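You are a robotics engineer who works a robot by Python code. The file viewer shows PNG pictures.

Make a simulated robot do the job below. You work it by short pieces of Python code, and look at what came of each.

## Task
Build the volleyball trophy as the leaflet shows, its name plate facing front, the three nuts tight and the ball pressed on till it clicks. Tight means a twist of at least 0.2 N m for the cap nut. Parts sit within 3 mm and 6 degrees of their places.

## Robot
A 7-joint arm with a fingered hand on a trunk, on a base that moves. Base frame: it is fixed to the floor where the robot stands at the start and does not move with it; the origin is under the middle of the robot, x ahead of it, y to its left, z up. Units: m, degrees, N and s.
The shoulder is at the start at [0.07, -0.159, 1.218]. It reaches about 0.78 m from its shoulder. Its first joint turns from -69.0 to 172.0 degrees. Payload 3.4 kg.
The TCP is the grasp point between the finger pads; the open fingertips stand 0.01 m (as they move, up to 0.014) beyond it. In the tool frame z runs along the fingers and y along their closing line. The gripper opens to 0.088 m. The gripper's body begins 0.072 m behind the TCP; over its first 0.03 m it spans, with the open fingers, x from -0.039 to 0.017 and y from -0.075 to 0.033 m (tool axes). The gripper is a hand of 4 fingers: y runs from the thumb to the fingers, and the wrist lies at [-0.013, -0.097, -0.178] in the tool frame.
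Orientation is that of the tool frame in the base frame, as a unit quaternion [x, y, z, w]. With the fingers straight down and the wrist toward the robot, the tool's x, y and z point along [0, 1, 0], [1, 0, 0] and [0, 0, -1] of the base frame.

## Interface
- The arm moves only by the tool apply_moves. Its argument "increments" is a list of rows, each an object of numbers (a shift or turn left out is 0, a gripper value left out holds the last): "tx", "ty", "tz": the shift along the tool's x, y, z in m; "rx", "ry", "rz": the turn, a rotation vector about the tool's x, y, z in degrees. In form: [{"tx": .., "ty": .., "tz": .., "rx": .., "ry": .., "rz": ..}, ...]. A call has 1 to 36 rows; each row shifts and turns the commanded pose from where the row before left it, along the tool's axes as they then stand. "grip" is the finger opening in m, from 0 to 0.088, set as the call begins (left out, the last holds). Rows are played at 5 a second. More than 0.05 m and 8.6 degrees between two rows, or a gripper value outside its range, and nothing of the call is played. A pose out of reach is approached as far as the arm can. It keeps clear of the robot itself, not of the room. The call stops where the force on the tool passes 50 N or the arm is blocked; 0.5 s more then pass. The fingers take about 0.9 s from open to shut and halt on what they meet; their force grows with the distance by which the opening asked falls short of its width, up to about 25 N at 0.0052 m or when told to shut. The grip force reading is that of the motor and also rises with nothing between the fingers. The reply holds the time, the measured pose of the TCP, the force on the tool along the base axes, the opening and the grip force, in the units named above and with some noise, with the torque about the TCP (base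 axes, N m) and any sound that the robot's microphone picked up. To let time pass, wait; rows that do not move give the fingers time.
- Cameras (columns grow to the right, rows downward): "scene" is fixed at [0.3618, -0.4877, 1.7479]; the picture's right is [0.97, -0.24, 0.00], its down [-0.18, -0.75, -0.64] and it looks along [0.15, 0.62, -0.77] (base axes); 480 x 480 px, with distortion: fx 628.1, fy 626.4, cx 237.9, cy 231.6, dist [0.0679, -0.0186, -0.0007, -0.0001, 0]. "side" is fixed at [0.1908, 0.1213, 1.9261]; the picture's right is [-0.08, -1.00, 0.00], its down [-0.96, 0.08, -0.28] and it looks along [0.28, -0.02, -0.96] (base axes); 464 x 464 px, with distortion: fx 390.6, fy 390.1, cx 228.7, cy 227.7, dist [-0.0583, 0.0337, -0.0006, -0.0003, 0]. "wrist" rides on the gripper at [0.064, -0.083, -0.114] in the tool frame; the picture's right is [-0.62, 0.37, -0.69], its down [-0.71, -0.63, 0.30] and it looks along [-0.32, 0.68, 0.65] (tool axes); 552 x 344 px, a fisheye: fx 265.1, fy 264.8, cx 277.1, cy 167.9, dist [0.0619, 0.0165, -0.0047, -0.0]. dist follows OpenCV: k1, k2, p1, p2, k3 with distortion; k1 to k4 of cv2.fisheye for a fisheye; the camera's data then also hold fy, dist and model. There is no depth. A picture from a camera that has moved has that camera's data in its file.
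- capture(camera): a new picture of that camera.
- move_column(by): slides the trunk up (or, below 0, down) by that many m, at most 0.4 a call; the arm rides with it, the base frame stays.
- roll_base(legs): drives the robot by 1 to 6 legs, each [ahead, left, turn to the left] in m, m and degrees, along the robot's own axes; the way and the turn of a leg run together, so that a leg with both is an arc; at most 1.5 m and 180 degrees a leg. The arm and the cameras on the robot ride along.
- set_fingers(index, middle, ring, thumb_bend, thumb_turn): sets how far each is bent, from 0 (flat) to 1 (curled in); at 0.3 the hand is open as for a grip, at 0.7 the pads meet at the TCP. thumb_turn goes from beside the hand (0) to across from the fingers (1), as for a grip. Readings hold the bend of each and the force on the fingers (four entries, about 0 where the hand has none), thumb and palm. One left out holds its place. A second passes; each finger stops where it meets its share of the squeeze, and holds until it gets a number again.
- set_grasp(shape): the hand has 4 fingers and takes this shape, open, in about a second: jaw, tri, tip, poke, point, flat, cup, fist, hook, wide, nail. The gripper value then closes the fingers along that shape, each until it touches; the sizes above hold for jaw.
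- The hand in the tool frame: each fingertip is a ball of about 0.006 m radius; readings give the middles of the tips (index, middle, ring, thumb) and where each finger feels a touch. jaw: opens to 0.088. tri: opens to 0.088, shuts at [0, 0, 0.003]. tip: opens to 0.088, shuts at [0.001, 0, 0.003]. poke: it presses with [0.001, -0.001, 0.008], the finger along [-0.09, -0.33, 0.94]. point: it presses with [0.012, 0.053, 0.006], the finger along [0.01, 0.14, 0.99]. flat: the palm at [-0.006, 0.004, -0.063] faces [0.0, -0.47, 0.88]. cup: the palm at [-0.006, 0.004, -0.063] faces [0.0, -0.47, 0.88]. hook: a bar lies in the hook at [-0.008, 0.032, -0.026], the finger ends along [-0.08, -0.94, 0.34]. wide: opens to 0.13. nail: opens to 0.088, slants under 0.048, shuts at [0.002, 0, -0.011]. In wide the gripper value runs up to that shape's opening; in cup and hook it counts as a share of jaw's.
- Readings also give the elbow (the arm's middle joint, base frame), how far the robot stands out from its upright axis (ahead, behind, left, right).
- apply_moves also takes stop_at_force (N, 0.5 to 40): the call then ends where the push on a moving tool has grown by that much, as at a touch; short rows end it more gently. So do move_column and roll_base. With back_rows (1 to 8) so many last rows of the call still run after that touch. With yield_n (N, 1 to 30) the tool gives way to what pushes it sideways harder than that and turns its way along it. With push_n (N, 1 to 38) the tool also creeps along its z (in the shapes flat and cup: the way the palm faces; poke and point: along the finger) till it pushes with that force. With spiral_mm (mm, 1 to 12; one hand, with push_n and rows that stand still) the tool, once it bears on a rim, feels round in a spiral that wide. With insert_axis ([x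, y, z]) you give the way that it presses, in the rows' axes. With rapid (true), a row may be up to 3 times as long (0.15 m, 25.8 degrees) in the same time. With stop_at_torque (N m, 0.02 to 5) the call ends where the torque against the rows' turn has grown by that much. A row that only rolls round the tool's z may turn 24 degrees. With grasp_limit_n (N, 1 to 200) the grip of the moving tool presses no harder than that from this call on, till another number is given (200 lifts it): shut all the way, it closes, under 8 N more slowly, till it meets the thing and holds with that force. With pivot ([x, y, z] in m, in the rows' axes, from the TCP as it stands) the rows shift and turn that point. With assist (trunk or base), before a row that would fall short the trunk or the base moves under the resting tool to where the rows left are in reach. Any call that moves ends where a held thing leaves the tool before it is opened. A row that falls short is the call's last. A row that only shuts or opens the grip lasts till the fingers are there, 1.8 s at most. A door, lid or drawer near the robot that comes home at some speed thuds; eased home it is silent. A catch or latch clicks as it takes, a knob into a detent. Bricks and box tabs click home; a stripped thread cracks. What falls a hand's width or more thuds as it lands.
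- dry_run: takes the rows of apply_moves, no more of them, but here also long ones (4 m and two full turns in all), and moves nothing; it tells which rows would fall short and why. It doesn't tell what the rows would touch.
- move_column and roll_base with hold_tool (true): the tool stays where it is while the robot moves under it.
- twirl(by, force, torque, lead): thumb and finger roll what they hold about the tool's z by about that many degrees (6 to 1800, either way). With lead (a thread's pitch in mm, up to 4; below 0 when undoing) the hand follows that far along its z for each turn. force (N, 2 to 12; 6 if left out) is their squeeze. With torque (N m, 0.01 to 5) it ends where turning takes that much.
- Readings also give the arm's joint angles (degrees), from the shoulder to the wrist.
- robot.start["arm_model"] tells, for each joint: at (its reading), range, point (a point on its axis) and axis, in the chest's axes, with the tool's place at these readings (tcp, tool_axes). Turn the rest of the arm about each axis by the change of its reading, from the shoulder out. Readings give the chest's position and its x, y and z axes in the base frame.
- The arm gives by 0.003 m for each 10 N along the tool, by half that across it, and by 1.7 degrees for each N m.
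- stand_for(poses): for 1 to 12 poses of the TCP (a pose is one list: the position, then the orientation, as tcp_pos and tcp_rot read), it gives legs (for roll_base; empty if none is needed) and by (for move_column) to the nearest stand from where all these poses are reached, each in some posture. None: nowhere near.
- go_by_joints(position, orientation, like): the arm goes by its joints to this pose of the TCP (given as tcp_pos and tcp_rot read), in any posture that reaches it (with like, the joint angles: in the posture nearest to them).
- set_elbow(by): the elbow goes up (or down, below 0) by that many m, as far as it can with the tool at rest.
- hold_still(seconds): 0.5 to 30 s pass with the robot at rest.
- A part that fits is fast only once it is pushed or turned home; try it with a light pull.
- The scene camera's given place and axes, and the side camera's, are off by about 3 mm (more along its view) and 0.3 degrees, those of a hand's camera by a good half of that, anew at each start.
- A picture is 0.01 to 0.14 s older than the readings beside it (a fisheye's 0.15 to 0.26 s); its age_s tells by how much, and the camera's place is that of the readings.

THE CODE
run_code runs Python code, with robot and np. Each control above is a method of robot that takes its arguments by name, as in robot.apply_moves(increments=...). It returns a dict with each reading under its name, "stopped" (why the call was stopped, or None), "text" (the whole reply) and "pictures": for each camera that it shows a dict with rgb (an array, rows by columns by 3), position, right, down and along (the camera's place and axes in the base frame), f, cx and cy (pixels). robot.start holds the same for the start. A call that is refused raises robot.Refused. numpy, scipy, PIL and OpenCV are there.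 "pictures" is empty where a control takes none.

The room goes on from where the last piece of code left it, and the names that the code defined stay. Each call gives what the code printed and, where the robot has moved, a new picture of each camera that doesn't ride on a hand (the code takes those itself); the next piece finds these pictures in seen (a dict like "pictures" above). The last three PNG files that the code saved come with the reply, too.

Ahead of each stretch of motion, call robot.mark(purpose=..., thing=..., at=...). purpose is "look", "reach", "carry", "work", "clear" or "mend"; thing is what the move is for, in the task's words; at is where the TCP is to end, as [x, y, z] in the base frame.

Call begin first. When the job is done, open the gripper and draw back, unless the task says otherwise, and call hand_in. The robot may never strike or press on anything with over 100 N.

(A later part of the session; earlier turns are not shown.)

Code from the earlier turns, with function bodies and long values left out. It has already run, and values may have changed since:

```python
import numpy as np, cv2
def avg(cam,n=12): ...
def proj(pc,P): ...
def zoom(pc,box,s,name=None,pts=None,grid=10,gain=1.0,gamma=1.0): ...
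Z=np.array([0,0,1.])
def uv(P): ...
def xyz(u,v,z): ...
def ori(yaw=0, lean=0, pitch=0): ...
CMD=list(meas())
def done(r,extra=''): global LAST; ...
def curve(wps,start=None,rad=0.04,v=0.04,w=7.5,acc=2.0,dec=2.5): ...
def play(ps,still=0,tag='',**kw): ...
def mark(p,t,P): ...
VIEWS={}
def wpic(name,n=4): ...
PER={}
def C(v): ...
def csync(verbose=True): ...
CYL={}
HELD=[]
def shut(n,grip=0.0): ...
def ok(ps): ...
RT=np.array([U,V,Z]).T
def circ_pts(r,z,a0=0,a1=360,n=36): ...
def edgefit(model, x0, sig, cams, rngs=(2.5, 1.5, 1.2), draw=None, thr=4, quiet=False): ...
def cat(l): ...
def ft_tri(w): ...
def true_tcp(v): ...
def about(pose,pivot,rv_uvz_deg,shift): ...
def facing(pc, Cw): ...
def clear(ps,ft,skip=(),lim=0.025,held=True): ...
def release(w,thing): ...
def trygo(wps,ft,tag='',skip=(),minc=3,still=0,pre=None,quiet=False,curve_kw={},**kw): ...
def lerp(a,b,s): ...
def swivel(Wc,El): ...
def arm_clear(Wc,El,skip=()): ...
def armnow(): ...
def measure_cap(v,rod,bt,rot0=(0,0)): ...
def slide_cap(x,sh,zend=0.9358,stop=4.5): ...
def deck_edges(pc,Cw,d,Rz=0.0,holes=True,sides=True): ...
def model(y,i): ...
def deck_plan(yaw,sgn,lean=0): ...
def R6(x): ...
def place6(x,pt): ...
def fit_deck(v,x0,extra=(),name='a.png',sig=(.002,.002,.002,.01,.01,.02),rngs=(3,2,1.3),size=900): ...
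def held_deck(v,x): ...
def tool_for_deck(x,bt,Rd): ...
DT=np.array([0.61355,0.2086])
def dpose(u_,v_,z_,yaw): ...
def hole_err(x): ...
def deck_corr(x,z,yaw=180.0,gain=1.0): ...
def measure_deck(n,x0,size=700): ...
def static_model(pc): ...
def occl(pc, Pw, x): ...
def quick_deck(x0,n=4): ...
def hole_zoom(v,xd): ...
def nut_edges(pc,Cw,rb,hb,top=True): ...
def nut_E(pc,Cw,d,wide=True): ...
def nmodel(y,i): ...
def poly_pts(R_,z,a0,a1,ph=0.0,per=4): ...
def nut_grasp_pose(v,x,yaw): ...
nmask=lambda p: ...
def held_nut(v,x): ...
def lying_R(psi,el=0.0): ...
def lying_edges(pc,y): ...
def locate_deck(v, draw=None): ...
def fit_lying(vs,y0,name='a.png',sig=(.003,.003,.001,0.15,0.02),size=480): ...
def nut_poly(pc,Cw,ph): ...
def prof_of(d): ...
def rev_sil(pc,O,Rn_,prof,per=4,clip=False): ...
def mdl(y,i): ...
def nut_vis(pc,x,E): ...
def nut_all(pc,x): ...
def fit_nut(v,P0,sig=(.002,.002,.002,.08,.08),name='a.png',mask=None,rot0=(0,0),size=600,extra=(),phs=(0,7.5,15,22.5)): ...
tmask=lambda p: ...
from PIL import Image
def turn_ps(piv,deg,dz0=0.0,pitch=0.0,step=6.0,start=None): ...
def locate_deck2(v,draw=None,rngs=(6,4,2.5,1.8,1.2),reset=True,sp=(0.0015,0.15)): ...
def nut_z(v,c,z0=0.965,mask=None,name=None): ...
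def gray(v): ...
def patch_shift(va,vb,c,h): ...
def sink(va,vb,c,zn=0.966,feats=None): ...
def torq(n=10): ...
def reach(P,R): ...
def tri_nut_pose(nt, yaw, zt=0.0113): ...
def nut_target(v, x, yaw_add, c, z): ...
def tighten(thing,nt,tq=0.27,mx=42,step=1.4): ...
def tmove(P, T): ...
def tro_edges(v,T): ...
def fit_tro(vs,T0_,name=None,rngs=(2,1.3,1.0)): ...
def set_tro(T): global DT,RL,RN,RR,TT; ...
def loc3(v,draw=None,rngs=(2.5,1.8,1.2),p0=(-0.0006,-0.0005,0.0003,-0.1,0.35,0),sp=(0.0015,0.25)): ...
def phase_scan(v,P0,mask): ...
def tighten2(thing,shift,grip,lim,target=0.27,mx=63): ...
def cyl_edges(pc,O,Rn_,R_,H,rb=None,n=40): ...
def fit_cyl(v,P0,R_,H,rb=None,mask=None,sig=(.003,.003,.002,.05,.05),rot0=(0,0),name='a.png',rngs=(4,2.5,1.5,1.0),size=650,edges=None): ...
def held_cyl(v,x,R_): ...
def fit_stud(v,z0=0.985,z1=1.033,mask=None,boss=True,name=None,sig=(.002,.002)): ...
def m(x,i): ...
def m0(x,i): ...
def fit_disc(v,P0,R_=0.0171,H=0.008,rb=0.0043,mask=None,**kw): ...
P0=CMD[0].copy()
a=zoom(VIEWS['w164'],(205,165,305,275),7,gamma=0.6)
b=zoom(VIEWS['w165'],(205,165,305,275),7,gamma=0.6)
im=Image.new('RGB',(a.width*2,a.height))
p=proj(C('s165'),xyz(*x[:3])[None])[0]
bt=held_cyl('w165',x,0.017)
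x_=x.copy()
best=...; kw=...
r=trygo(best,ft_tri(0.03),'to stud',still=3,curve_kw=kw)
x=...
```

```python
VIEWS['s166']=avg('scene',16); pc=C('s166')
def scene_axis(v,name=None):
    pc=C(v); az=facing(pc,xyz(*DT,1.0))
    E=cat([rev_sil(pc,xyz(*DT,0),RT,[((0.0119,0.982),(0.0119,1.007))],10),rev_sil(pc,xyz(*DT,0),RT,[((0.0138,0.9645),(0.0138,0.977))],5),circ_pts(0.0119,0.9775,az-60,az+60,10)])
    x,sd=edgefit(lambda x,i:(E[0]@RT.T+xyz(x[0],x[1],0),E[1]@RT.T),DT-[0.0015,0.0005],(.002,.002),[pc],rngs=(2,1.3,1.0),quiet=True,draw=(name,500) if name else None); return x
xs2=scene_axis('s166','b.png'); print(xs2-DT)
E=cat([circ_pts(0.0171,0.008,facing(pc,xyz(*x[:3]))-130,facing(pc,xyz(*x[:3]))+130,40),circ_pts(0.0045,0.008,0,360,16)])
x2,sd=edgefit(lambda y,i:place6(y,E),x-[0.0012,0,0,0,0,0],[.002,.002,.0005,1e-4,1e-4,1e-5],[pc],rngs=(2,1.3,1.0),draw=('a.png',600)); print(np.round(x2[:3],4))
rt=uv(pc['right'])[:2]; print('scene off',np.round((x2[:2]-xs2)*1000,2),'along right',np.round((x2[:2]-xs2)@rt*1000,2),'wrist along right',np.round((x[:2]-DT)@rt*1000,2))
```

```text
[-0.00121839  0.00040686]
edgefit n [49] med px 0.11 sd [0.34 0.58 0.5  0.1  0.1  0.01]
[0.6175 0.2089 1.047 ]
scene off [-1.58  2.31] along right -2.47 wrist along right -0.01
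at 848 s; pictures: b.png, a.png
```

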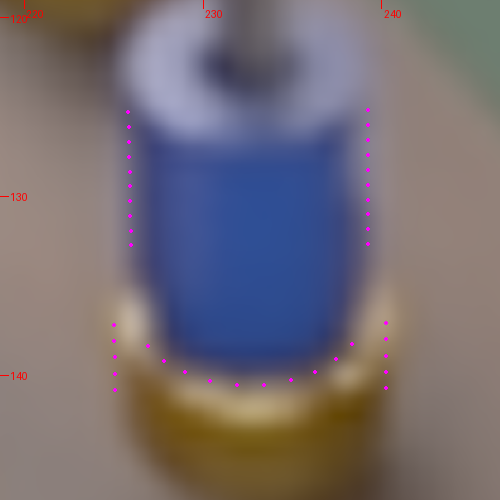

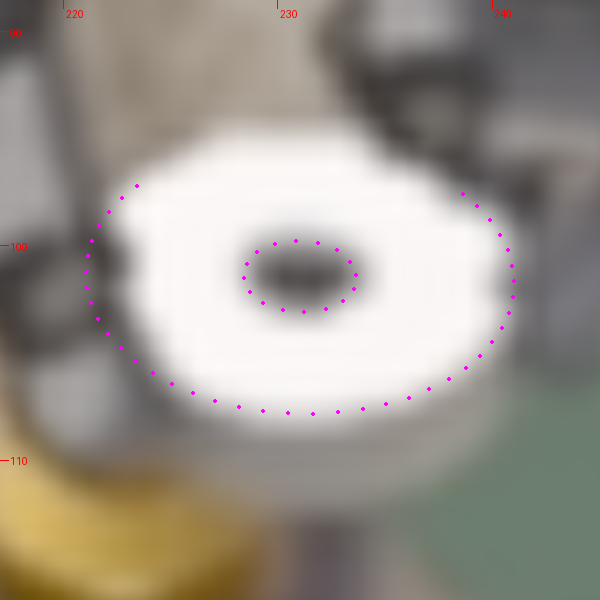

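```python
a0=(CMD[0].copy(),CMD[1].copy()); t=(CMD[0]+xyz(0.0010,-0.0006,-0.003),CMD[1])
r=play([lerp(a0,t,s) for s in (0.4,0.8,1.0)],still=3,tag='trim')
pc=wpic('w167',8); loc3('w167',p0=np.r_[PER['w166'][:3],np.degrees(PER['w166'][3:])])
wm=lambda p:(p[:,1]<235)&(p[:,0]<284)&~((p[:,0]>256)&(p[:,1]<213)&(p[:,0]-p[:,1]>52))
x=fit_disc('w167',true_tcp('w167')[0]+true_tcp('w167')[1]@np.array([0.001,-0.0014,0.0102]),mask=wm,sig=(.003,.003,.0005,.1,.1),name=None)
xsp=fit_cyl('w167',xyz(*DT,0.9775),0.0119,0.0313,None,mask=lambda p:p[:,0]<219,sig=(.002,.002,.0005,.002,.002),name='b.png')
VIEWS['s167']=avg('scene',16); pc=C('s167'); xs2=scene_axis('s167')
x2,sd=edgefit(lambda y,i:place6(y,E),x-[0.0012,0,0,0,0,0],[.002,.002,.0005,1e-4,1e-4,1e-5],[pc],rngs=(2,1.3,1.0),draw=('a.png',600))
print('scene along right',np.round((x2[:2]-xs2)@rt*1000,2),'wrist off',np.round((x[:2]-xsp[:2])*1000,2),'along right',np.round((x[:2]-xsp[:2])@rt*1000,2))
```

```text
trim t 848.8 uvz [0.6217 0.2041 1.053 ] err mm [-0.6 -0.3 -2.2] deg [-0.04  0.09 -0.1 ] F [ 0.3  0.  -0.2] T [0.0, -0.01, 0.03] w 0.0235 ff 4.6 [3.1, 1.4, 0.0, 0.0, 4.3, 0.1] q [139.6, 28.1, 43.4, 111.4, -94.8, -47.1, 81.4] stop None ['mean force: [0.12, 0.17, -0.05]', 'touch: [[0.0066, 0.0135, 0.0029], [-0.0042, 0.0121, 0.0025], -, [-0.0003, -0.0178, 0.0028]]', "joints allow a turn about the tool's z of: [150.0, -170.0]"]
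loc3 w167 165 med 0.19 [ 1.9 -0.1 -0.2] [-0.34 -0.16  0.08] tcp-cmd [-0.3 -0.7 -0. ]
w167 cyl [0.6204 0.2054 1.0448] tilt [0.9 2.2] in tool [ 0.0015 -0.0016  0.0105] sd [0.38 0.24 0.45] [0.55 0.67]
w167 cyl [0.6199 0.2066 0.9795] tilt [-0.6 -0. ] in tool [ 0.0009 -0.0027  0.0757] sd [0.19 0.14 0.45] [0.11 0.11]
edgefit n [46] med px 0.1 sd [0.33 0.57 0.5  0.1  0.1  0.01]
scene along right -1.27 wrist off [ 0.57 -1.22] along right 1.07
at 849 s; pictures: scene, side, b.png, a.png
```

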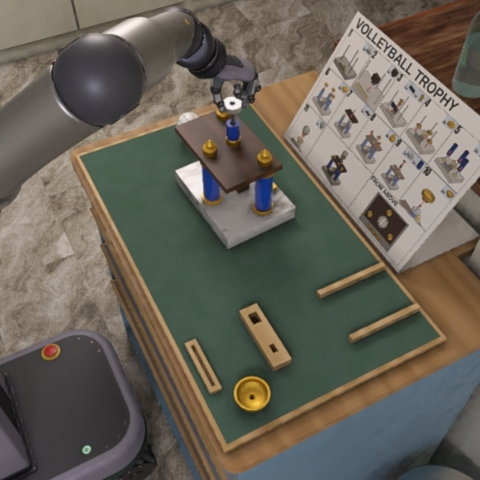

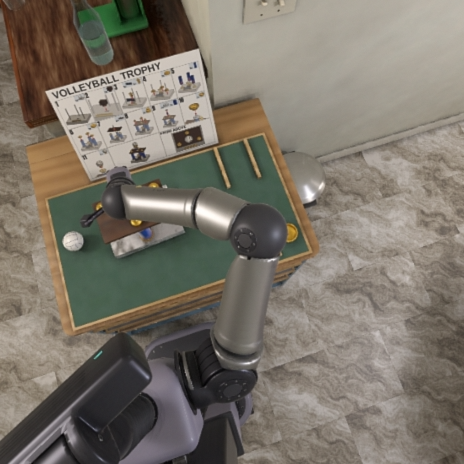

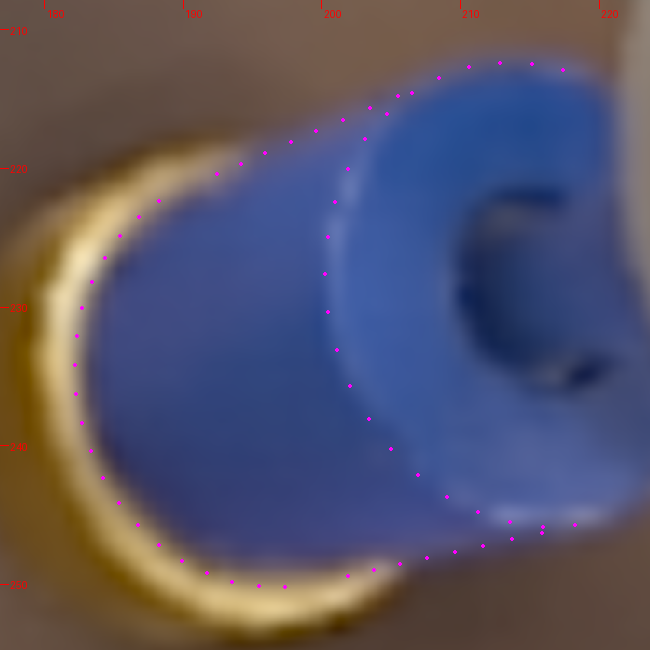

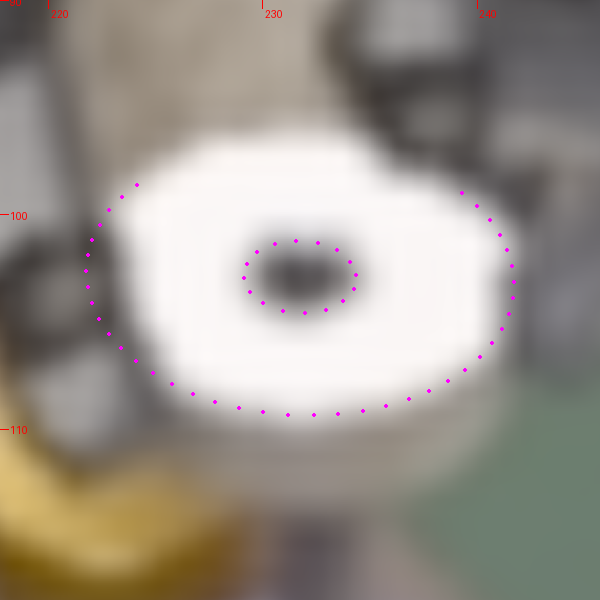

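```python
a0=(CMD[0].copy(),CMD[1].copy()); t=about(a0,xyz(*x[:3]),[-0.5,-1.2,0],xyz(0.0006,-0.0002,0))
zs=np.r_[1.2,2.8,4.2,5.4,6.4,7.4,8.4,9.5,11,13,16,19.5,23,26.5,29.5,32,33.8,35.2,36.4,37.4,38.2]
ps=[(t[0]-Z*z/1000,t[1]) for z in zs]; print(ok(ps),clear(ps,ft_tri(0.03),held=False))
r=play(ps,tag='slide',stop_at_force=2.8)
if r['stopped']: csync()
r=done(robot.hold_still(seconds=0.5),'hold')
pc=wpic('w168',6); loc3('w168',p0=np.r_[PER['w166'][:3],np.degrees(PER['w166'][3:])])
x=fit_disc('w168',true_tcp('w168')[0]+true_tcp('w168')[1]@np.array([0.001,-0.0014,0.0095]),mask=wm,sig=(.003,.003,.002,.1,.1))
VIEWS['s168']=avg('scene',10); zoom(C('s168'),(210,95,255,150),14,'b.png',gamma=0.7)
```

```text
(True, 'every row is in reach') {'spacer2': (2.0, 'thumb'), 'stud': (8.8, 'thumb'), 'acornN': (22.6, 'thumb')}
slide t 853.7 uvz [0.6222 0.2047 1.0188] err mm [-0.5  0.4  1.7] deg [-0.08  0.13  0.06] F [-0.4 -1.5  0.6] T [0.0, 0.02, -0.02] w 0.0188 ff 5.6 [2.6, 2.0, 0.0, 0.0, 4.5, 0.1] q [136.5, 25.9, 40.4, 113.0, -103.8, -44.3, 90.2] stop stopped in row 21: the force on the tool changed by as much as was asked; the commanded pose now lies on the row's line, as far along as the tool got ['touch: [[0.0069, 0.0137, 0.0027], [-0.0041, 0.011, 0.0068], -, [0.0003, -0.0169, 0.0028]]', "joints allow a turn about the tool's z of: [160.0, -30.0]", "stopped in row 21: the force on the tool changed by as much as was asked; the commanded pose now lies on the row's line, as far along as the tool got"]
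csync [ 0.4  0.3 -0. ] [ 0.16 -0.11 -0.07] 0.0009 20
hold t 854.2 uvz [0.6223 0.2048 1.019 ] err mm [-0.2 -0.3  0.2] deg [-0.25  0.04  0.07] F [ 0.2 -0.9  0.6] T [0.01, -0.02, 0.01] w 0.0186 ff 4.4 [2.4, 1.8, 0.0, 0.0, 4.2, 0.1] q [136.5, 25.9, 40.4, 113.0, -103.8, -44.3, 90.2] stop None ['mean force: [0.22, -1.31, -0.13]', 'touch: [[0.0067, 0.0136, 0.0033], [-0.0053, 0.0109, 0.0056], -, [0.0001, -0.0177, 0.0035]]']
loc3 w168 149 med 0.19 [ 1.  -1.  -0.1] [-0.16 -0.26  0.16] tcp-cmd [ 0.4 -1.6  0.6]
w168 cyl [0.6208 0.2061 1.0114] tilt [-1.1  0.8] in tool [ 0.0025 -0.0023  0.0079] sd [0.76 0.47 0.86] [0.65 0.72]
at 854 s; pictures: scene, side, a.png, b.png
```

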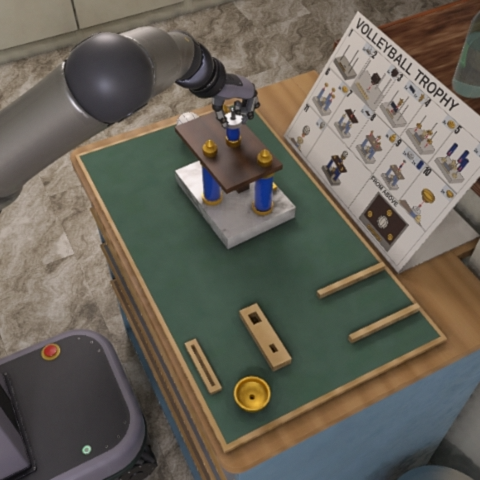

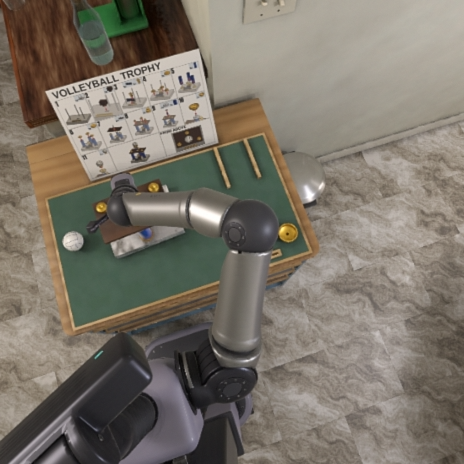

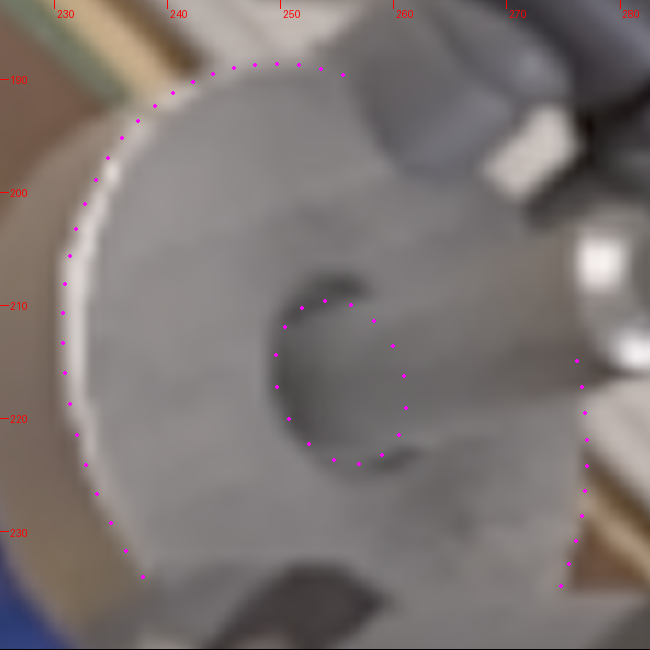

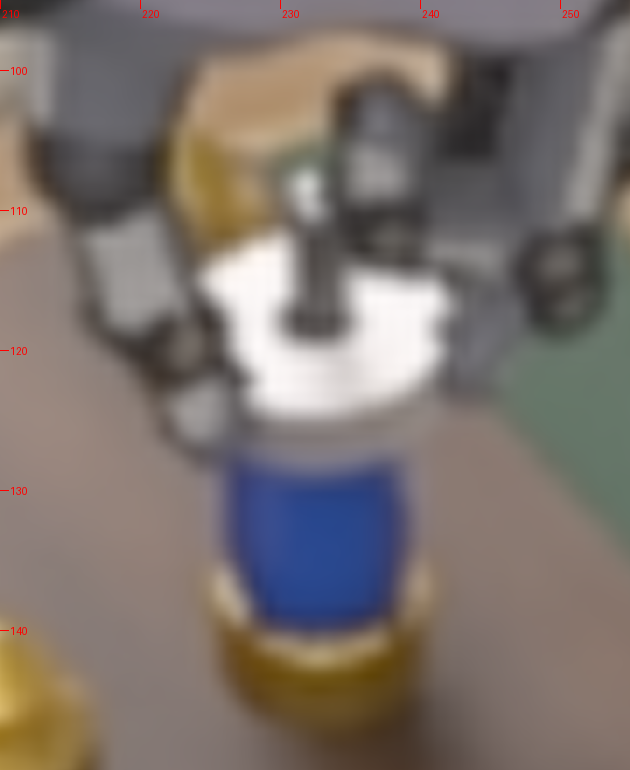

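```python
HELD[:]=[]; CP=np.array([0.4503,-0.1883])
CYL['washer2']=(xyz(*DT,0)[:2],0.0171,1.009,1.017); CYL['cup']=(xyz(*CP,0)[:2],0.0282,0.81,0.8313)
P0=CMD[0].copy(); best=None
for yw in (0,-15,15,-30,30):
    wps=[(P0+Z*0.058,CMD[1]),(xyz(0.56,0.03,1.05),ori(yw/2)),(xyz(*CP,0.94),ori(yw)),(xyz(*CP,0.865),ori(yw))]
    kw=dict(rad=[0.018,0.05,0.04],v=0.04); ps=curve(wps,**kw); g=ok(ps+[(xyz(*CP,0.845),ori(yw)),(xyz(*CP,0.826),ori(yw))]); print(yw,len(ps),g,clear(ps+[(xyz(*CP,0.826),ori(yw))],ft_tri(0.072),held=False))
    if g[0]: best=wps; break
release(0.048,'white washer')
mark('reach','gold cup',xyz(*CP,0.828))
ps=curve(best,**kw); r=play(ps[:4],tag='up')
if not r['stopped']:
    r=play(ps[4:],still=3,tag='to cup',grip=0.072)
    pc=wpic('w169',8); cams=[C('w169')]
    def m0(x,i):
        E=cat([circ_pts(x[3],0,0,360,60),circ_pts(x[4],0,0,360,60)]); p=proj(cams[0],E[0]@RT.T+xyz(*CP,0.8313)); kp=p[:,1]<255; return E[0][kp]@RT.T+xyz(*x[:3]),E[1][kp]@RT.T
    p=proj(cams[0],xyz(*CP,0.825)[None])[0]; zoom(cams[0],(p[0]-60,p[1]-55,p[0]+60,p[1]+55),9,'a.png',gamma=0.8,pts=np.vstack([circ_pts(r_,0,0,360,48)[0]@RT.T+xyz(*CP,0.8313) for r_ in (0.0282,0.0247)]))
    VIEWS['s169']=avg('scene',10); zoom(C('s169'),(210,95,255,150),14,'b.png',gamma=0.7)
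```

```text
0 17 (True, 'every row is in reach') {'cup': (6.5, 'thumb'), 'washer2': (17.9, 'thumb'), 'rimN': (20.2, 'thumb'), 'holder': (20.5, 'f0'), 'stud': (21.4, 'f2'), 'acornN': (24.5, 'thumb')}
open t 855.6 uvz [0.6225 0.2041 1.0184] err mm [ 0.  -0.9 -0.4] deg [-0.25  0.04  0.07] F [0.6 0.3 0.1] T [0.0, 0.01, -0.02] w 0.0487 ff 0.0 [0.1, 0.0, 0.1, 0.0, 0.0, 0.0] q [136.5, 25.9, 40.4, 113.0, -103.9, -44.3, 90.2] stop None ['mean force: [0.14, -0.32, 0.11]', "joints allow a turn about the tool's z of: [160.0, -30.0]"]
up t 857.0 uvz [0.6001 0.1424 1.0658] err mm [-0.5 -1.2 -1.6] deg [ 0.03 -0.11  0.2 ] F [-0.   0.7 -0.2] T [0.0, 0.04, -0.01] w 0.0491 ff 0.1 [0.0, 0.0, 0.1, 0.0, 0.0, 0.0] q [148.0, 39.6, 36.8, 119.4, -96.0, -47.2, 75.2] stop None ["joints allow a turn about the tool's z of: [180.0, -200.0]"]
to cup t 860.9 uvz [ 0.4501 -0.1901  0.8655] err mm [-0.2 -1.8  0.5] deg [ 0.07 -0.09  0.22] F [ 0.1 -0.2 -0.4] T [-0.02, 0.01, -0.01] w 0.0731 ff 0.1 [0.1, 0.0, 0.1, 0.0, 0.0, 0.1] q [138.6, 133.0, 45.4, 112.3, -113.6, -60.7, -11.4] stop None ['mean force: [0.0, 0.1, -0.1]', "joints allow a turn about the tool's z of: [100.0, -80.0]"]
at 861 s; pictures: scene, side, a.png, b.png
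```

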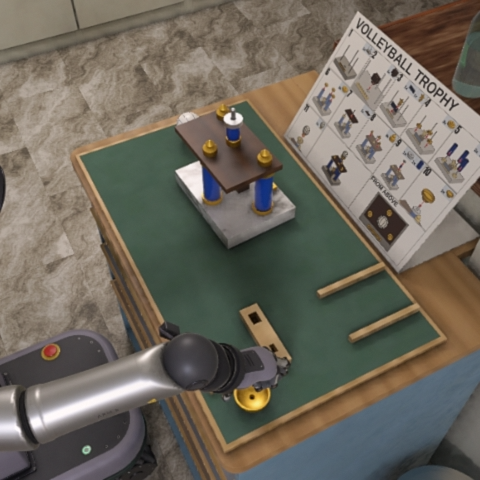

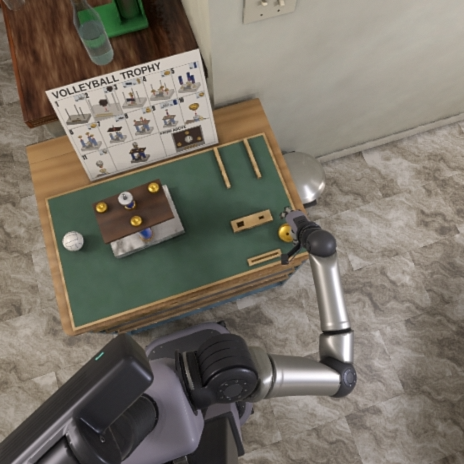

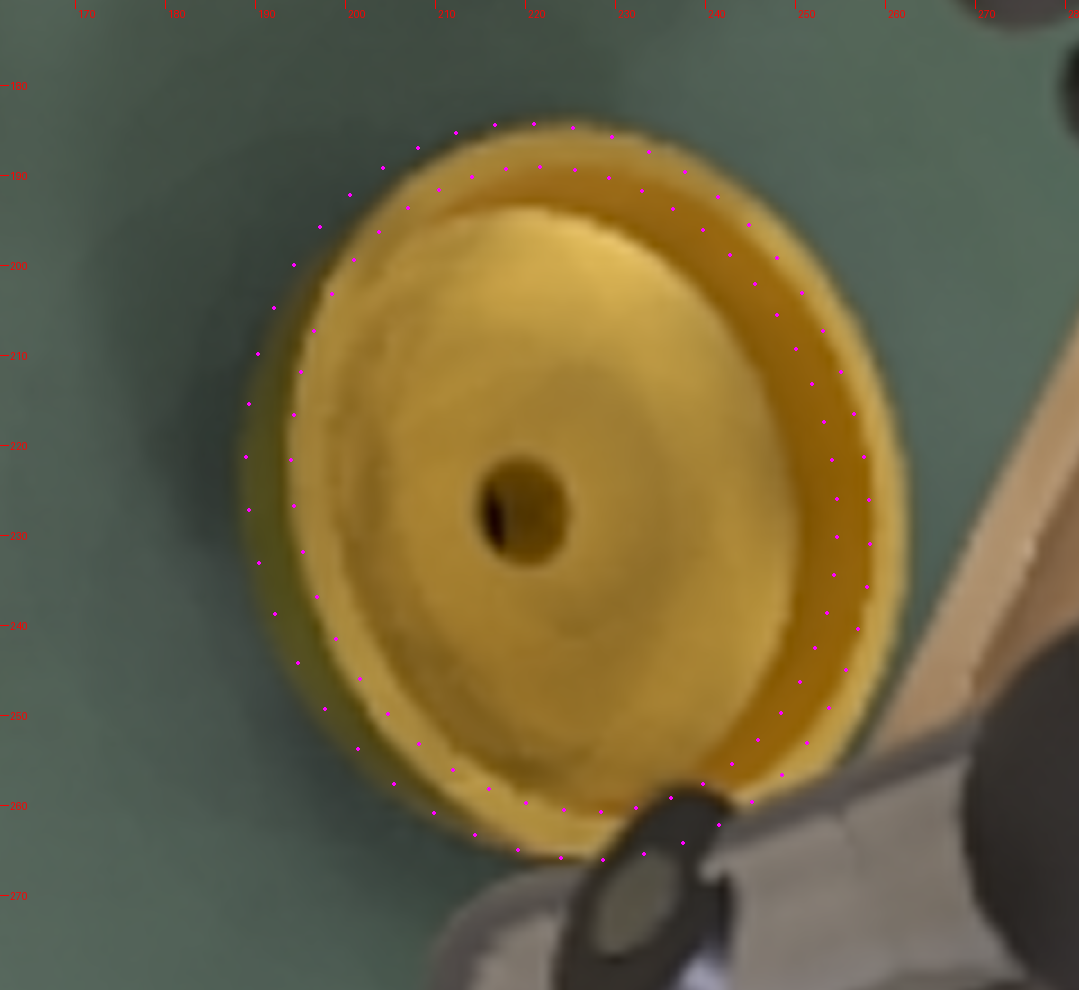

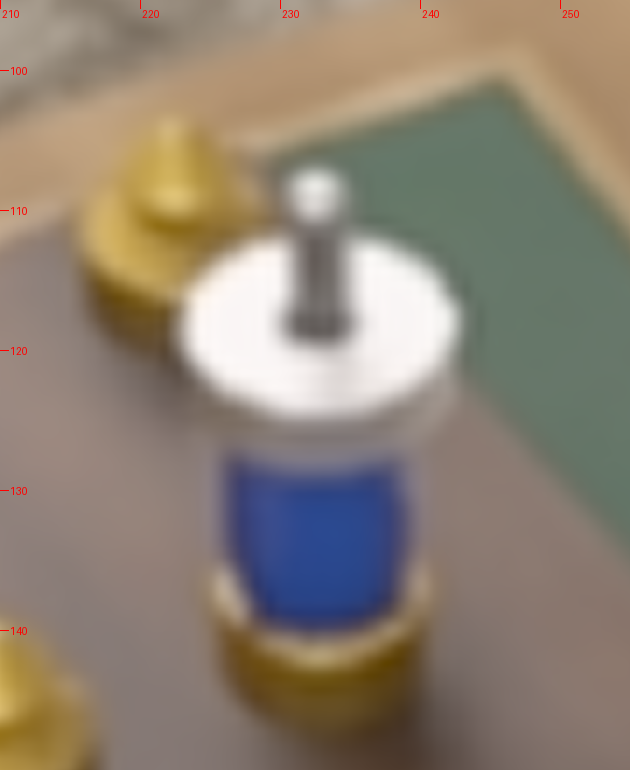

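```python
cams=[C('w169'),C('s160'),C('d160')]
def cup_E(pc,O,Rn_,d,band=True):
    Ro,Ri,hb,dh,rh=d; az=np.degrees(np.arctan2(*(Rn_.T@(pc['position']-O))[1::-1]))
    L=[circ_pts(Ro,0,0,360,72),circ_pts(Ri,0,0,360,60),circ_pts(rh,-dh,0,360,20)]
    if band: L.append(circ_pts(Ro,-hb,az-55,az+55,20))
    return cat(L)
d0=[0.0282,0.0247,0.006,0.009,0.0045]; O0=xyz(0.4505,-0.189,0.835)
kp0=proj(cams[0],cup_E(cams[0],O0,RT,d0)[0]@RT.T+O0)[:,1]<256
def m(x,i):
    E=cup_E(cams[i],O0,RT,x[3:8],band=(i==0))
    if i==0: E=(E[0][kp0],E[1][kp0])
    return E[0]@RT.T+xyz(*x[:3])+(xyz(x[6+2*i],x[7+2*i],0) if i else 0),E[1]@RT.T
xc,sd=edgefit(m,[*uv(O0),*d0,0,0,0,0],[.003,.003,.004,.002,.002,.003,.003,.001,.001,.001,.001,.001],cams,rngs=(2.5,1.8,1.3,1.0),draw=('a.png',490)); print(np.round(xc,4))
Pt,Rt_=true_tcp('w169'); print(Rt_.T@(xyz(*xc[:3])-Pt),uv(Pt))
```

```text
edgefit n [139, 146, 115] med px 0.11 sd [0.23 0.17 0.38 0.06 0.07 0.21 0.16 0.07 0.16 0.33 0.23 0.2 ]
[ 4.510e-01 -1.899e-01  8.340e-01  2.800e-02  2.480e-02  7.500e-03
  1.400e-02  4.200e-03 -1.300e-03  5.000e-04 -1.100e-03  1.300e-03]
[-0.00056639  0.00148034  0.03164451] [ 0.44941591 -0.18934953  0.86560335]
at 861 s; pictures: a.png
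```

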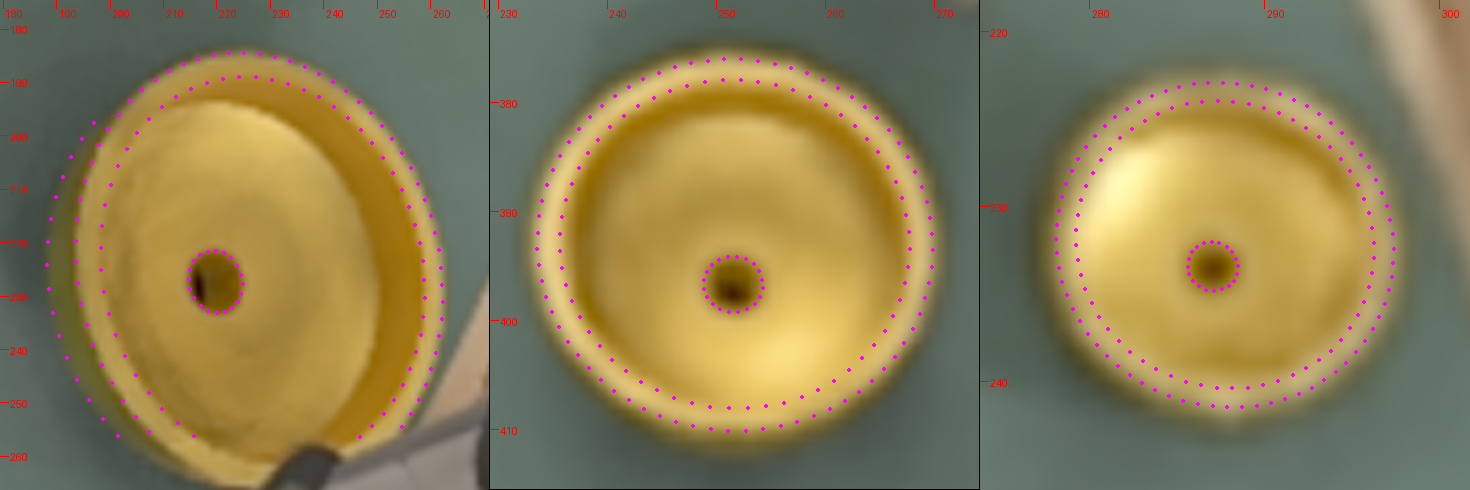

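```python
CUPD=list(xc[3:8]); CUPH=0.0242
def fit_cup(v,P0,mask=None,**kw):
    def ed(pc,O,Rn_,R_,H,rb):
        E=cup_E(pc,O+Rn_[:,2]*CUPH,Rn_,CUPD); return E[0]+[0,0,CUPH],E[1]
    return fit_cyl(v,P0,0,0,None,mask=mask,edges=ed,**kw)
t=(CMD[0]+CMD[1]@np.array([-0.0007,0.0018,0.0332]),CMD[1]); a0=(CMD[0].copy(),CMD[1].copy())
ps=[(lerp(a0,t,s)[0]*[0,0,1]+lerp(a0,t,min(1,s*1.8))[0]*[1,1,0],a0[1]) for s in (0.1,0.28,0.5,0.72,0.88,0.97,1.0)]; print(ok(ps))
r=play(ps,still=2,tag='down',grip=0.068,stop_at_force=3.5)
cm=lambda p:(p[:,1]<246)&(p[:,0]<282)&(p[:,1]>186)|(p[:,0]<255)&(p[:,1]<246)
pc=wpic('w170',4); x=fit_cup('w170',true_tcp('w170')[0]+true_tcp('w170')[1]@np.array([0,0,0.0227]),sig=(.003,.003,.002,.005,.005),mask=cm,name='b.png')
nt=true_tcp('w170')[1].T@(xyz(*x[:3])-true_tcp('w170')[0])
if not r['stopped'] and abs(nt[0])<0.002 and abs(nt[1])<0.003 and 0.0205<nt[2]<0.0245:
    r=shut(6); CYL.pop('cup',None); P0=CMD[0].copy()
    mark('carry','gold cup',xyz(*DT,1.04))
    r=play([(P0+Z*z,CMD[1]) for z in (0.002,0.006,0.012,0.018)],tag='lift',still=3); print(r['fingertips'])
    pc=wpic('w171',6); x=fit_cup('w171',true_tcp('w171')[0]+true_tcp('w171')[1]@nt,mask=cm)
```

```text
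(True, 'every row is in reach')
down t 863.1 uvz [ 0.4513 -0.1904  0.8315] err mm [-0.8 -1.4 -0.3] deg [ 0.07 -0.09  0.22] F [ 1.2 -0.5  0. ] T [0.02, -0.04, 0.03] w 0.0689 ff 0.0 [0.0, 0.1, 0.1, 0.0, 0.0, 0.0] q [137.9, 131.8, 39.6, 108.5, -114.3, -53.6, -12.0] stop None ['mean force: [0.35, -0.27, 0.1]', "joints allow a turn about the tool's z of: [100.0, -70.0]"]
w170 cyl [ 0.4507 -0.1907  0.8109] tilt [0.3 0.1] in tool [-0.0002 -0.003   0.0219] sd [0.33 0.24 0.4 ] [0.29 0.21]
shut t 864.5 uvz [ 0.4513 -0.1903  0.8315] err mm [-0.8 -1.3 -0.3] deg [ 0.07 -0.09  0.22] F [ 0.6  0.1 -0.8] T [0.01, 0.0, 0.0] w 0.0521 ff 0.3 [0.6, 0.1, 0.0, 0.0, 0.3, 0.1] q [137.9, 131.8, 39.6, 108.5, -114.3, -53.6, -12.0] stop None ['mean force: [0.01, -0.02, 0.11]', 'touch: [[0.0069, 0.0254, 0.0034], -, -, [0.0001, -0.0279, 0.0018]]', "joints allow a turn about the tool's z of: [100.0, -70.0]"]
[[0.0073, 0.0299, 0.0026], [-0.0071, 0.0311, 0.0044], [-0.0213, -0.006, -0.0457], [0.0003, -0.0345, 0.0027]]
lift t 866.1 uvz [ 0.453  -0.1891  0.8505] err mm [ 0.9 -0.1  0.7] deg [ 0.07 -0.09  0.22] F [-0.  -0.1  0.5] T [0.0, 0.0, -0.02] w 0.0487 ff 6.3 [3.2, 2.6, 0.0, 0.1, 5.7, 0.0] q [136.5, 131.0, 42.7, 110.4, -113.2, -55.7, -10.7] stop None ['mean force: [0.08, 0.03, 0.18]', 'touch: [[0.0068, 0.0247, 0.0028], [-0.005, 0.0251, 0.0038], -, [0.0002, -0.0279, 0.0022]]', "joints allow a turn about the tool's z of: [100.0, -80.0]"]
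[[0.008, 0.0288, 0.0032], [-0.0078, 0.0288, 0.0036], [-0.0214, -0.0038, -0.0539], [0.0002, -0.0319, 0.0033]]
w171 cyl [ 0.4492 -0.1876  0.828 ] tilt [ 3.3 -0. ] in tool [ 0.0015 -0.0021  0.0209] sd [0.34 0.27 0.45] [0.29 0.28]
at 866 s; pictures: scene, side, b.png, a.png
```

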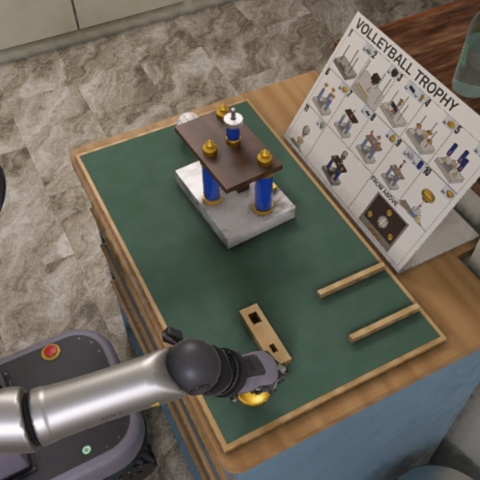

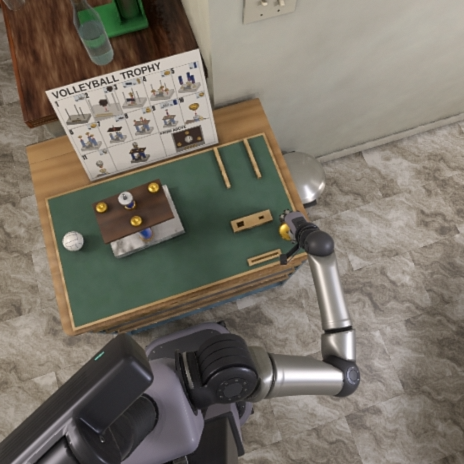

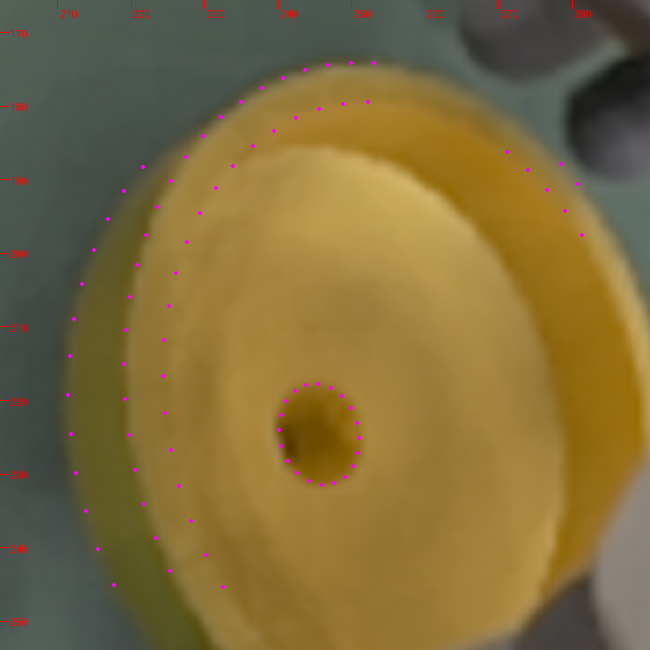

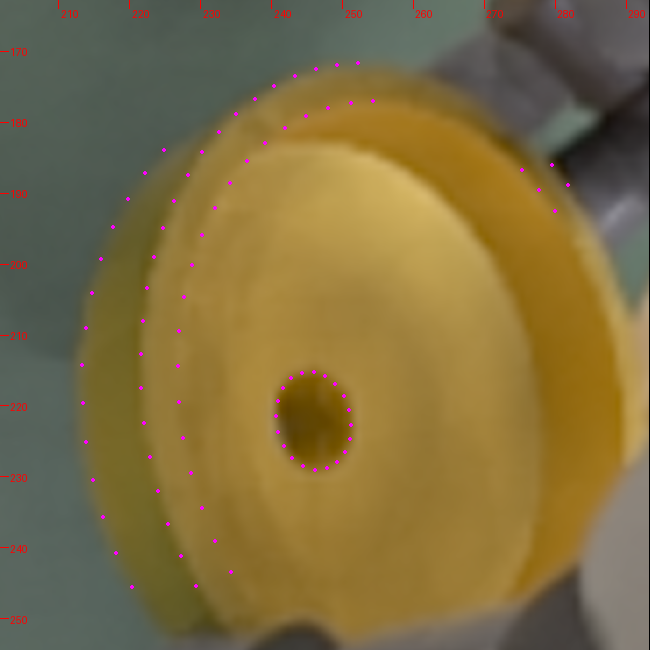

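```python
cm=lambda p:((p[:,1]<249)&(p[:,0]<268))|((p[:,0]<292)&(p[:,1]<226))
x=fit_cup('w171',xyz(*x[:3]),rot0=x[3:5],mask=cm,name=None)
bt=held_cyl('w171',x,0.02)
best=None
for ya in (0,-10,10,-20):
    PR,Rr=nut_target('w171',x,ya,DT,1.0395+0.008)
    wps=[(P0+Z*0.08,CMD[1]),(xyz(0.56,0.04,1.05),lerp(CMD,(PR,Rr),0.6)[1]),(PR+xyz(-0.01,-0.04,0.025),Rr),(PR+Z*0.016,Rr),(PR,Rr)]
    kw=dict(rad=0.04,v=0.028,acc=4,dec=4.5); ps=curve(wps,**kw); g=ok(ps+[(PR-Z*0.02,Rr),(PR-Z*0.033,Rr)]); print(ya,len(ps),g,clear(ps,ft_tri(0.052)))
    if g[0]: best=wps; break
r=trygo(best,ft_tri(0.052),'to stud',still=3,curve_kw=kw); print(r['fingertips'])
pc=wpic('w172',8); loc3('w172',draw='b.png',p0=np.r_[PER['w160'][:3],np.degrees(PER['w160'][3:])]*0.6)
x=fit_cup('w172',true_tcp('w172')[0]+true_tcp('w172')[1]@bt,mask=cm,name=None)
VIEWS['s172']=avg('scene',16); pc=C('s172')
def scene_cup(v,x,name='a.png'):
    pc=C(v); az=facing(pc,xyz(*x[:3]))
    E=cat([circ_pts(CUPD[0],CUPH,az-70,az+70,30),circ_pts(CUPD[1],CUPH,az-70,az+70,30),circ_pts(CUPD[0],CUPH-CUPD[2],az-60,az+60,20),circ_pts(CUPD[4],CUPH-CUPD[3],0,360,12)])
    x2,sd=edgefit(lambda y,i:place6(y,E),x-[0.0012,0,0,0,0,0],[.002,.002,.0005,1e-4,1e-4,1e-5],[pc],rngs=(2,1.3,1.0),draw=(name,700)); return x2
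x2=scene_cup('s172',x); print('scene off',np.round((x2[:2]-xs2)*1000,2),'along right',np.round((x2[:2]-xs2)@rt*1000,2),'wrist off',np.round((x[:2]-DT)*1000,2),np.round((x[:2]-DT)@rt*1000,2))
```

```text
w171 cyl [ 0.4494 -0.1877  0.8276] tilt [ 3.2 -0. ] in tool [ 0.0013 -0.0019  0.0213] sd [0.32 0.23 0.37] [0.27 0.24]
0 24 (True, 'every row is in reach') {'stud': (8.0, 'held')}
to stud 24 (True, 'every row is in reach') {'stud': (8.0, 'held')}
to stud t 872.3 uvz [0.6214 0.206  1.0702] err mm [-0.8 -0.   1.4] deg [ 0.19 -0.03  0.2 ] F [ 0.2  0.1 -0.3] T [0.01, -0.01, 0.04] w 0.0484 ff 6.4 [3.0, 2.3, 0.0, 0.0, 5.4, 0.0] q [132.9, 31.0, 54.6, 108.9, -96.9, -60.1, 76.4] stop None ['mean force: [0.31, 0.03, 0.0]', 'touch: [[0.0077, 0.0246, 0.003], [-0.0049, 0.025, 0.0027], -, [0.0003, -0.0281, 0.0019]]', "joints allow a turn about the tool's z of: [140.0, -160.0]"]
[[0.008, 0.0288, 0.0032], [-0.0078, 0.0288, 0.0036], [-0.0214, -0.0038, -0.0539], [0.0002, -0.0319, 0.0033]]
loc3 w172 173 med 0.11 [ 1.8 -1.9  0.8] [-0.22 -0.28  0.02] tcp-cmd [ 1.6 -0.8  0.7]
w172 cyl [0.6221 0.2054 1.0483] tilt [0.8 0.2] in tool [ 0.0013 -0.0017  0.0212] sd [0.37 0.27 0.41] [0.26 0.26]
edgefit n [69] med px 0.2 sd [0.33 0.58 0.51 0.1  0.1  0.01]
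scene off [-0.12 -2.21] along right 0.9 wrist off [ 1.7 -0.7] 1.84
at 872 s; pictures: scene, side, b.png, a.png
```

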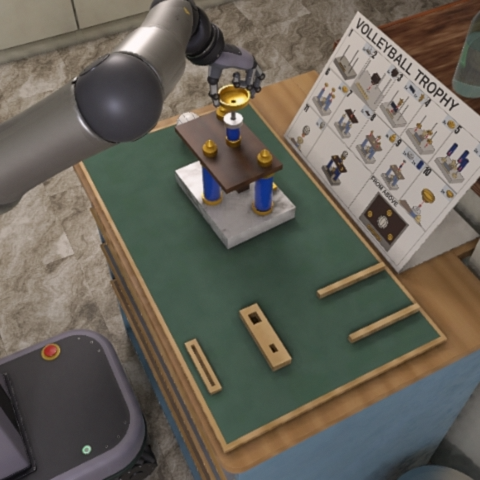

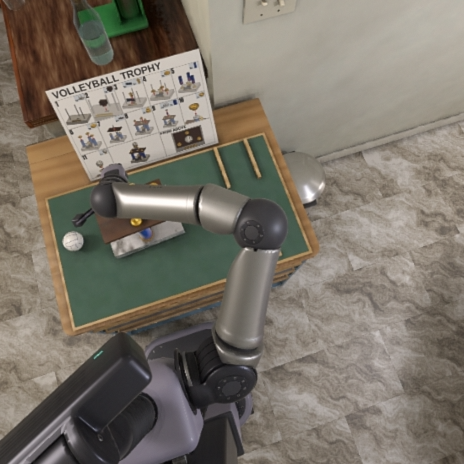

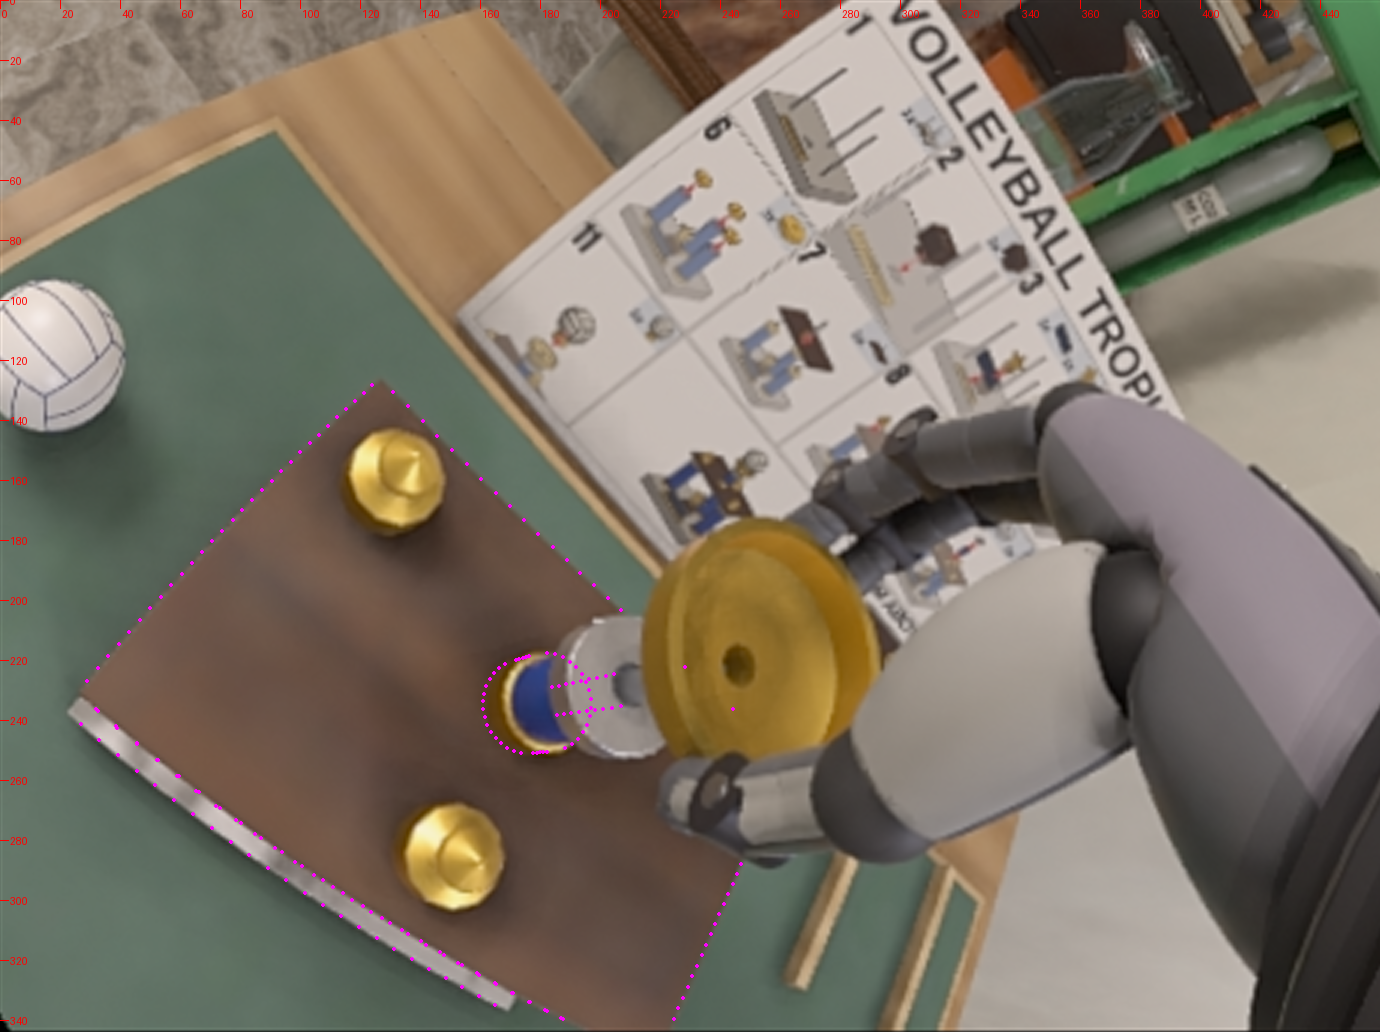

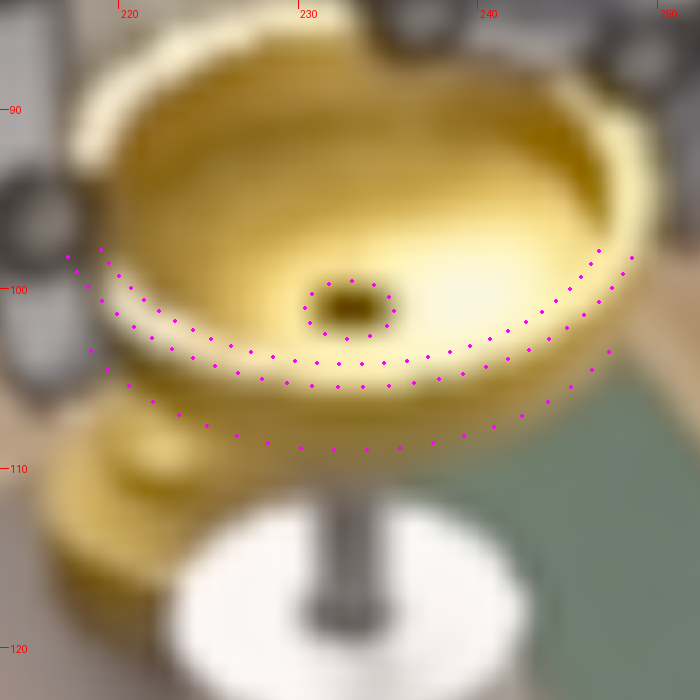

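```python
a0=(CMD[0].copy(),CMD[1].copy()); t=about(a0,xyz(*x[:3]),[-0.5,0,0],xyz(-0.0007,0.0,0))
zs=np.r_[1.6,3.8,5.8,7.3,8.4,9.4,10.4,11.5,13,15,17.7,20.7,23.5,26,28,29.5,30.7,31.6,32.4]
ps=[(t[0]-Z*z/1000,t[1]) for z in zs]; print(ok(ps),clear(ps,ft_tri(0.052),held=False))
r=play(ps,tag='slide',stop_at_force=2.8)
if r['stopped']: csync()
r=done(robot.hold_still(seconds=0.5),'hold')
pc=wpic('w173',6); loc3('w173',p0=np.r_[PER['w172'][:3],np.degrees(PER['w172'][3:])])
x=fit_cup('w173',true_tcp('w173')[0]+true_tcp('w173')[1]@bt,mask=cm)
VIEWS['s173']=avg('scene',10); zoom(C('s173'),(205,85,260,150),13,'b.png',gamma=0.7)
```

```text
(True, 'every row is in reach') {'washer2': (15.3, 'thumb'), 'stud': (21.0, 'thumb'), 'spacer2': (24.7, 'thumb')}
slide t 876.4 uvz [0.621  0.2063 1.0405] err mm [-0.5  0.1  4.1] deg [0.25 0.34 0.12] F [-0.5 -0.1  1.5] T [-0.03, 0.02, -0.01] w 0.04 ff 6.5 [3.7, 2.8, 0.0, 0.0, 6.0, 0.1] q [130.8, 29.8, 52.1, 110.1, -100.8, -57.9, 80.3] stop stopped in row 18: the force on the tool changed by as much as was asked; the commanded pose now lies on the row's line, as far along as the tool got ['touch: [[0.0067, 0.0257, 0.0029], [-0.0073, 0.0243, 0.0039], -, [0.0004, -0.0284, 0.0023]]', "joints allow a turn about the tool's z of: [150.0, -160.0]", "stopped in row 18: the force on the tool changed by as much as was asked; the commanded pose now lies on the row's line, as far along as the tool got"]
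csync [ 0.3 -0.1 -0.4] [-0.27 -0.4  -0.12] 0.0008 20
hold t 876.9 uvz [0.621  0.2064 1.0406] err mm [-0.3  0.2  0.5] deg [0.26 0.24 0.12] F [ 0.6 -0.5  0. ] T [0.03, -0.02, 0.03] w 0.04 ff 6.5 [3.7, 2.6, 0.0, 0.0, 5.9, 0.2] q [130.8, 29.8, 52.1, 110.1, -100.8, -57.9, 80.3] stop None ['mean force: [0.29, -0.73, 0.61]', 'touch: [[0.0071, 0.0257, 0.0036], [-0.0069, 0.0238, 0.0029], -, [-0.0002, -0.0279, 0.0018]]']
loc3 w173 158 med 0.19 [ 2.1 -0.6  0.4] [-0.26 -0.29  0.01] tcp-cmd [ 0.7 -1.   0.2]
w173 cyl [0.6197 0.2071 1.0211] tilt [-0.8  1. ] in tool [ 0.003  -0.0022  0.0191] sd [0.37 0.23 0.38] [0.26 0.29]
at 877 s; pictures: scene, side, a.png, b.png
```

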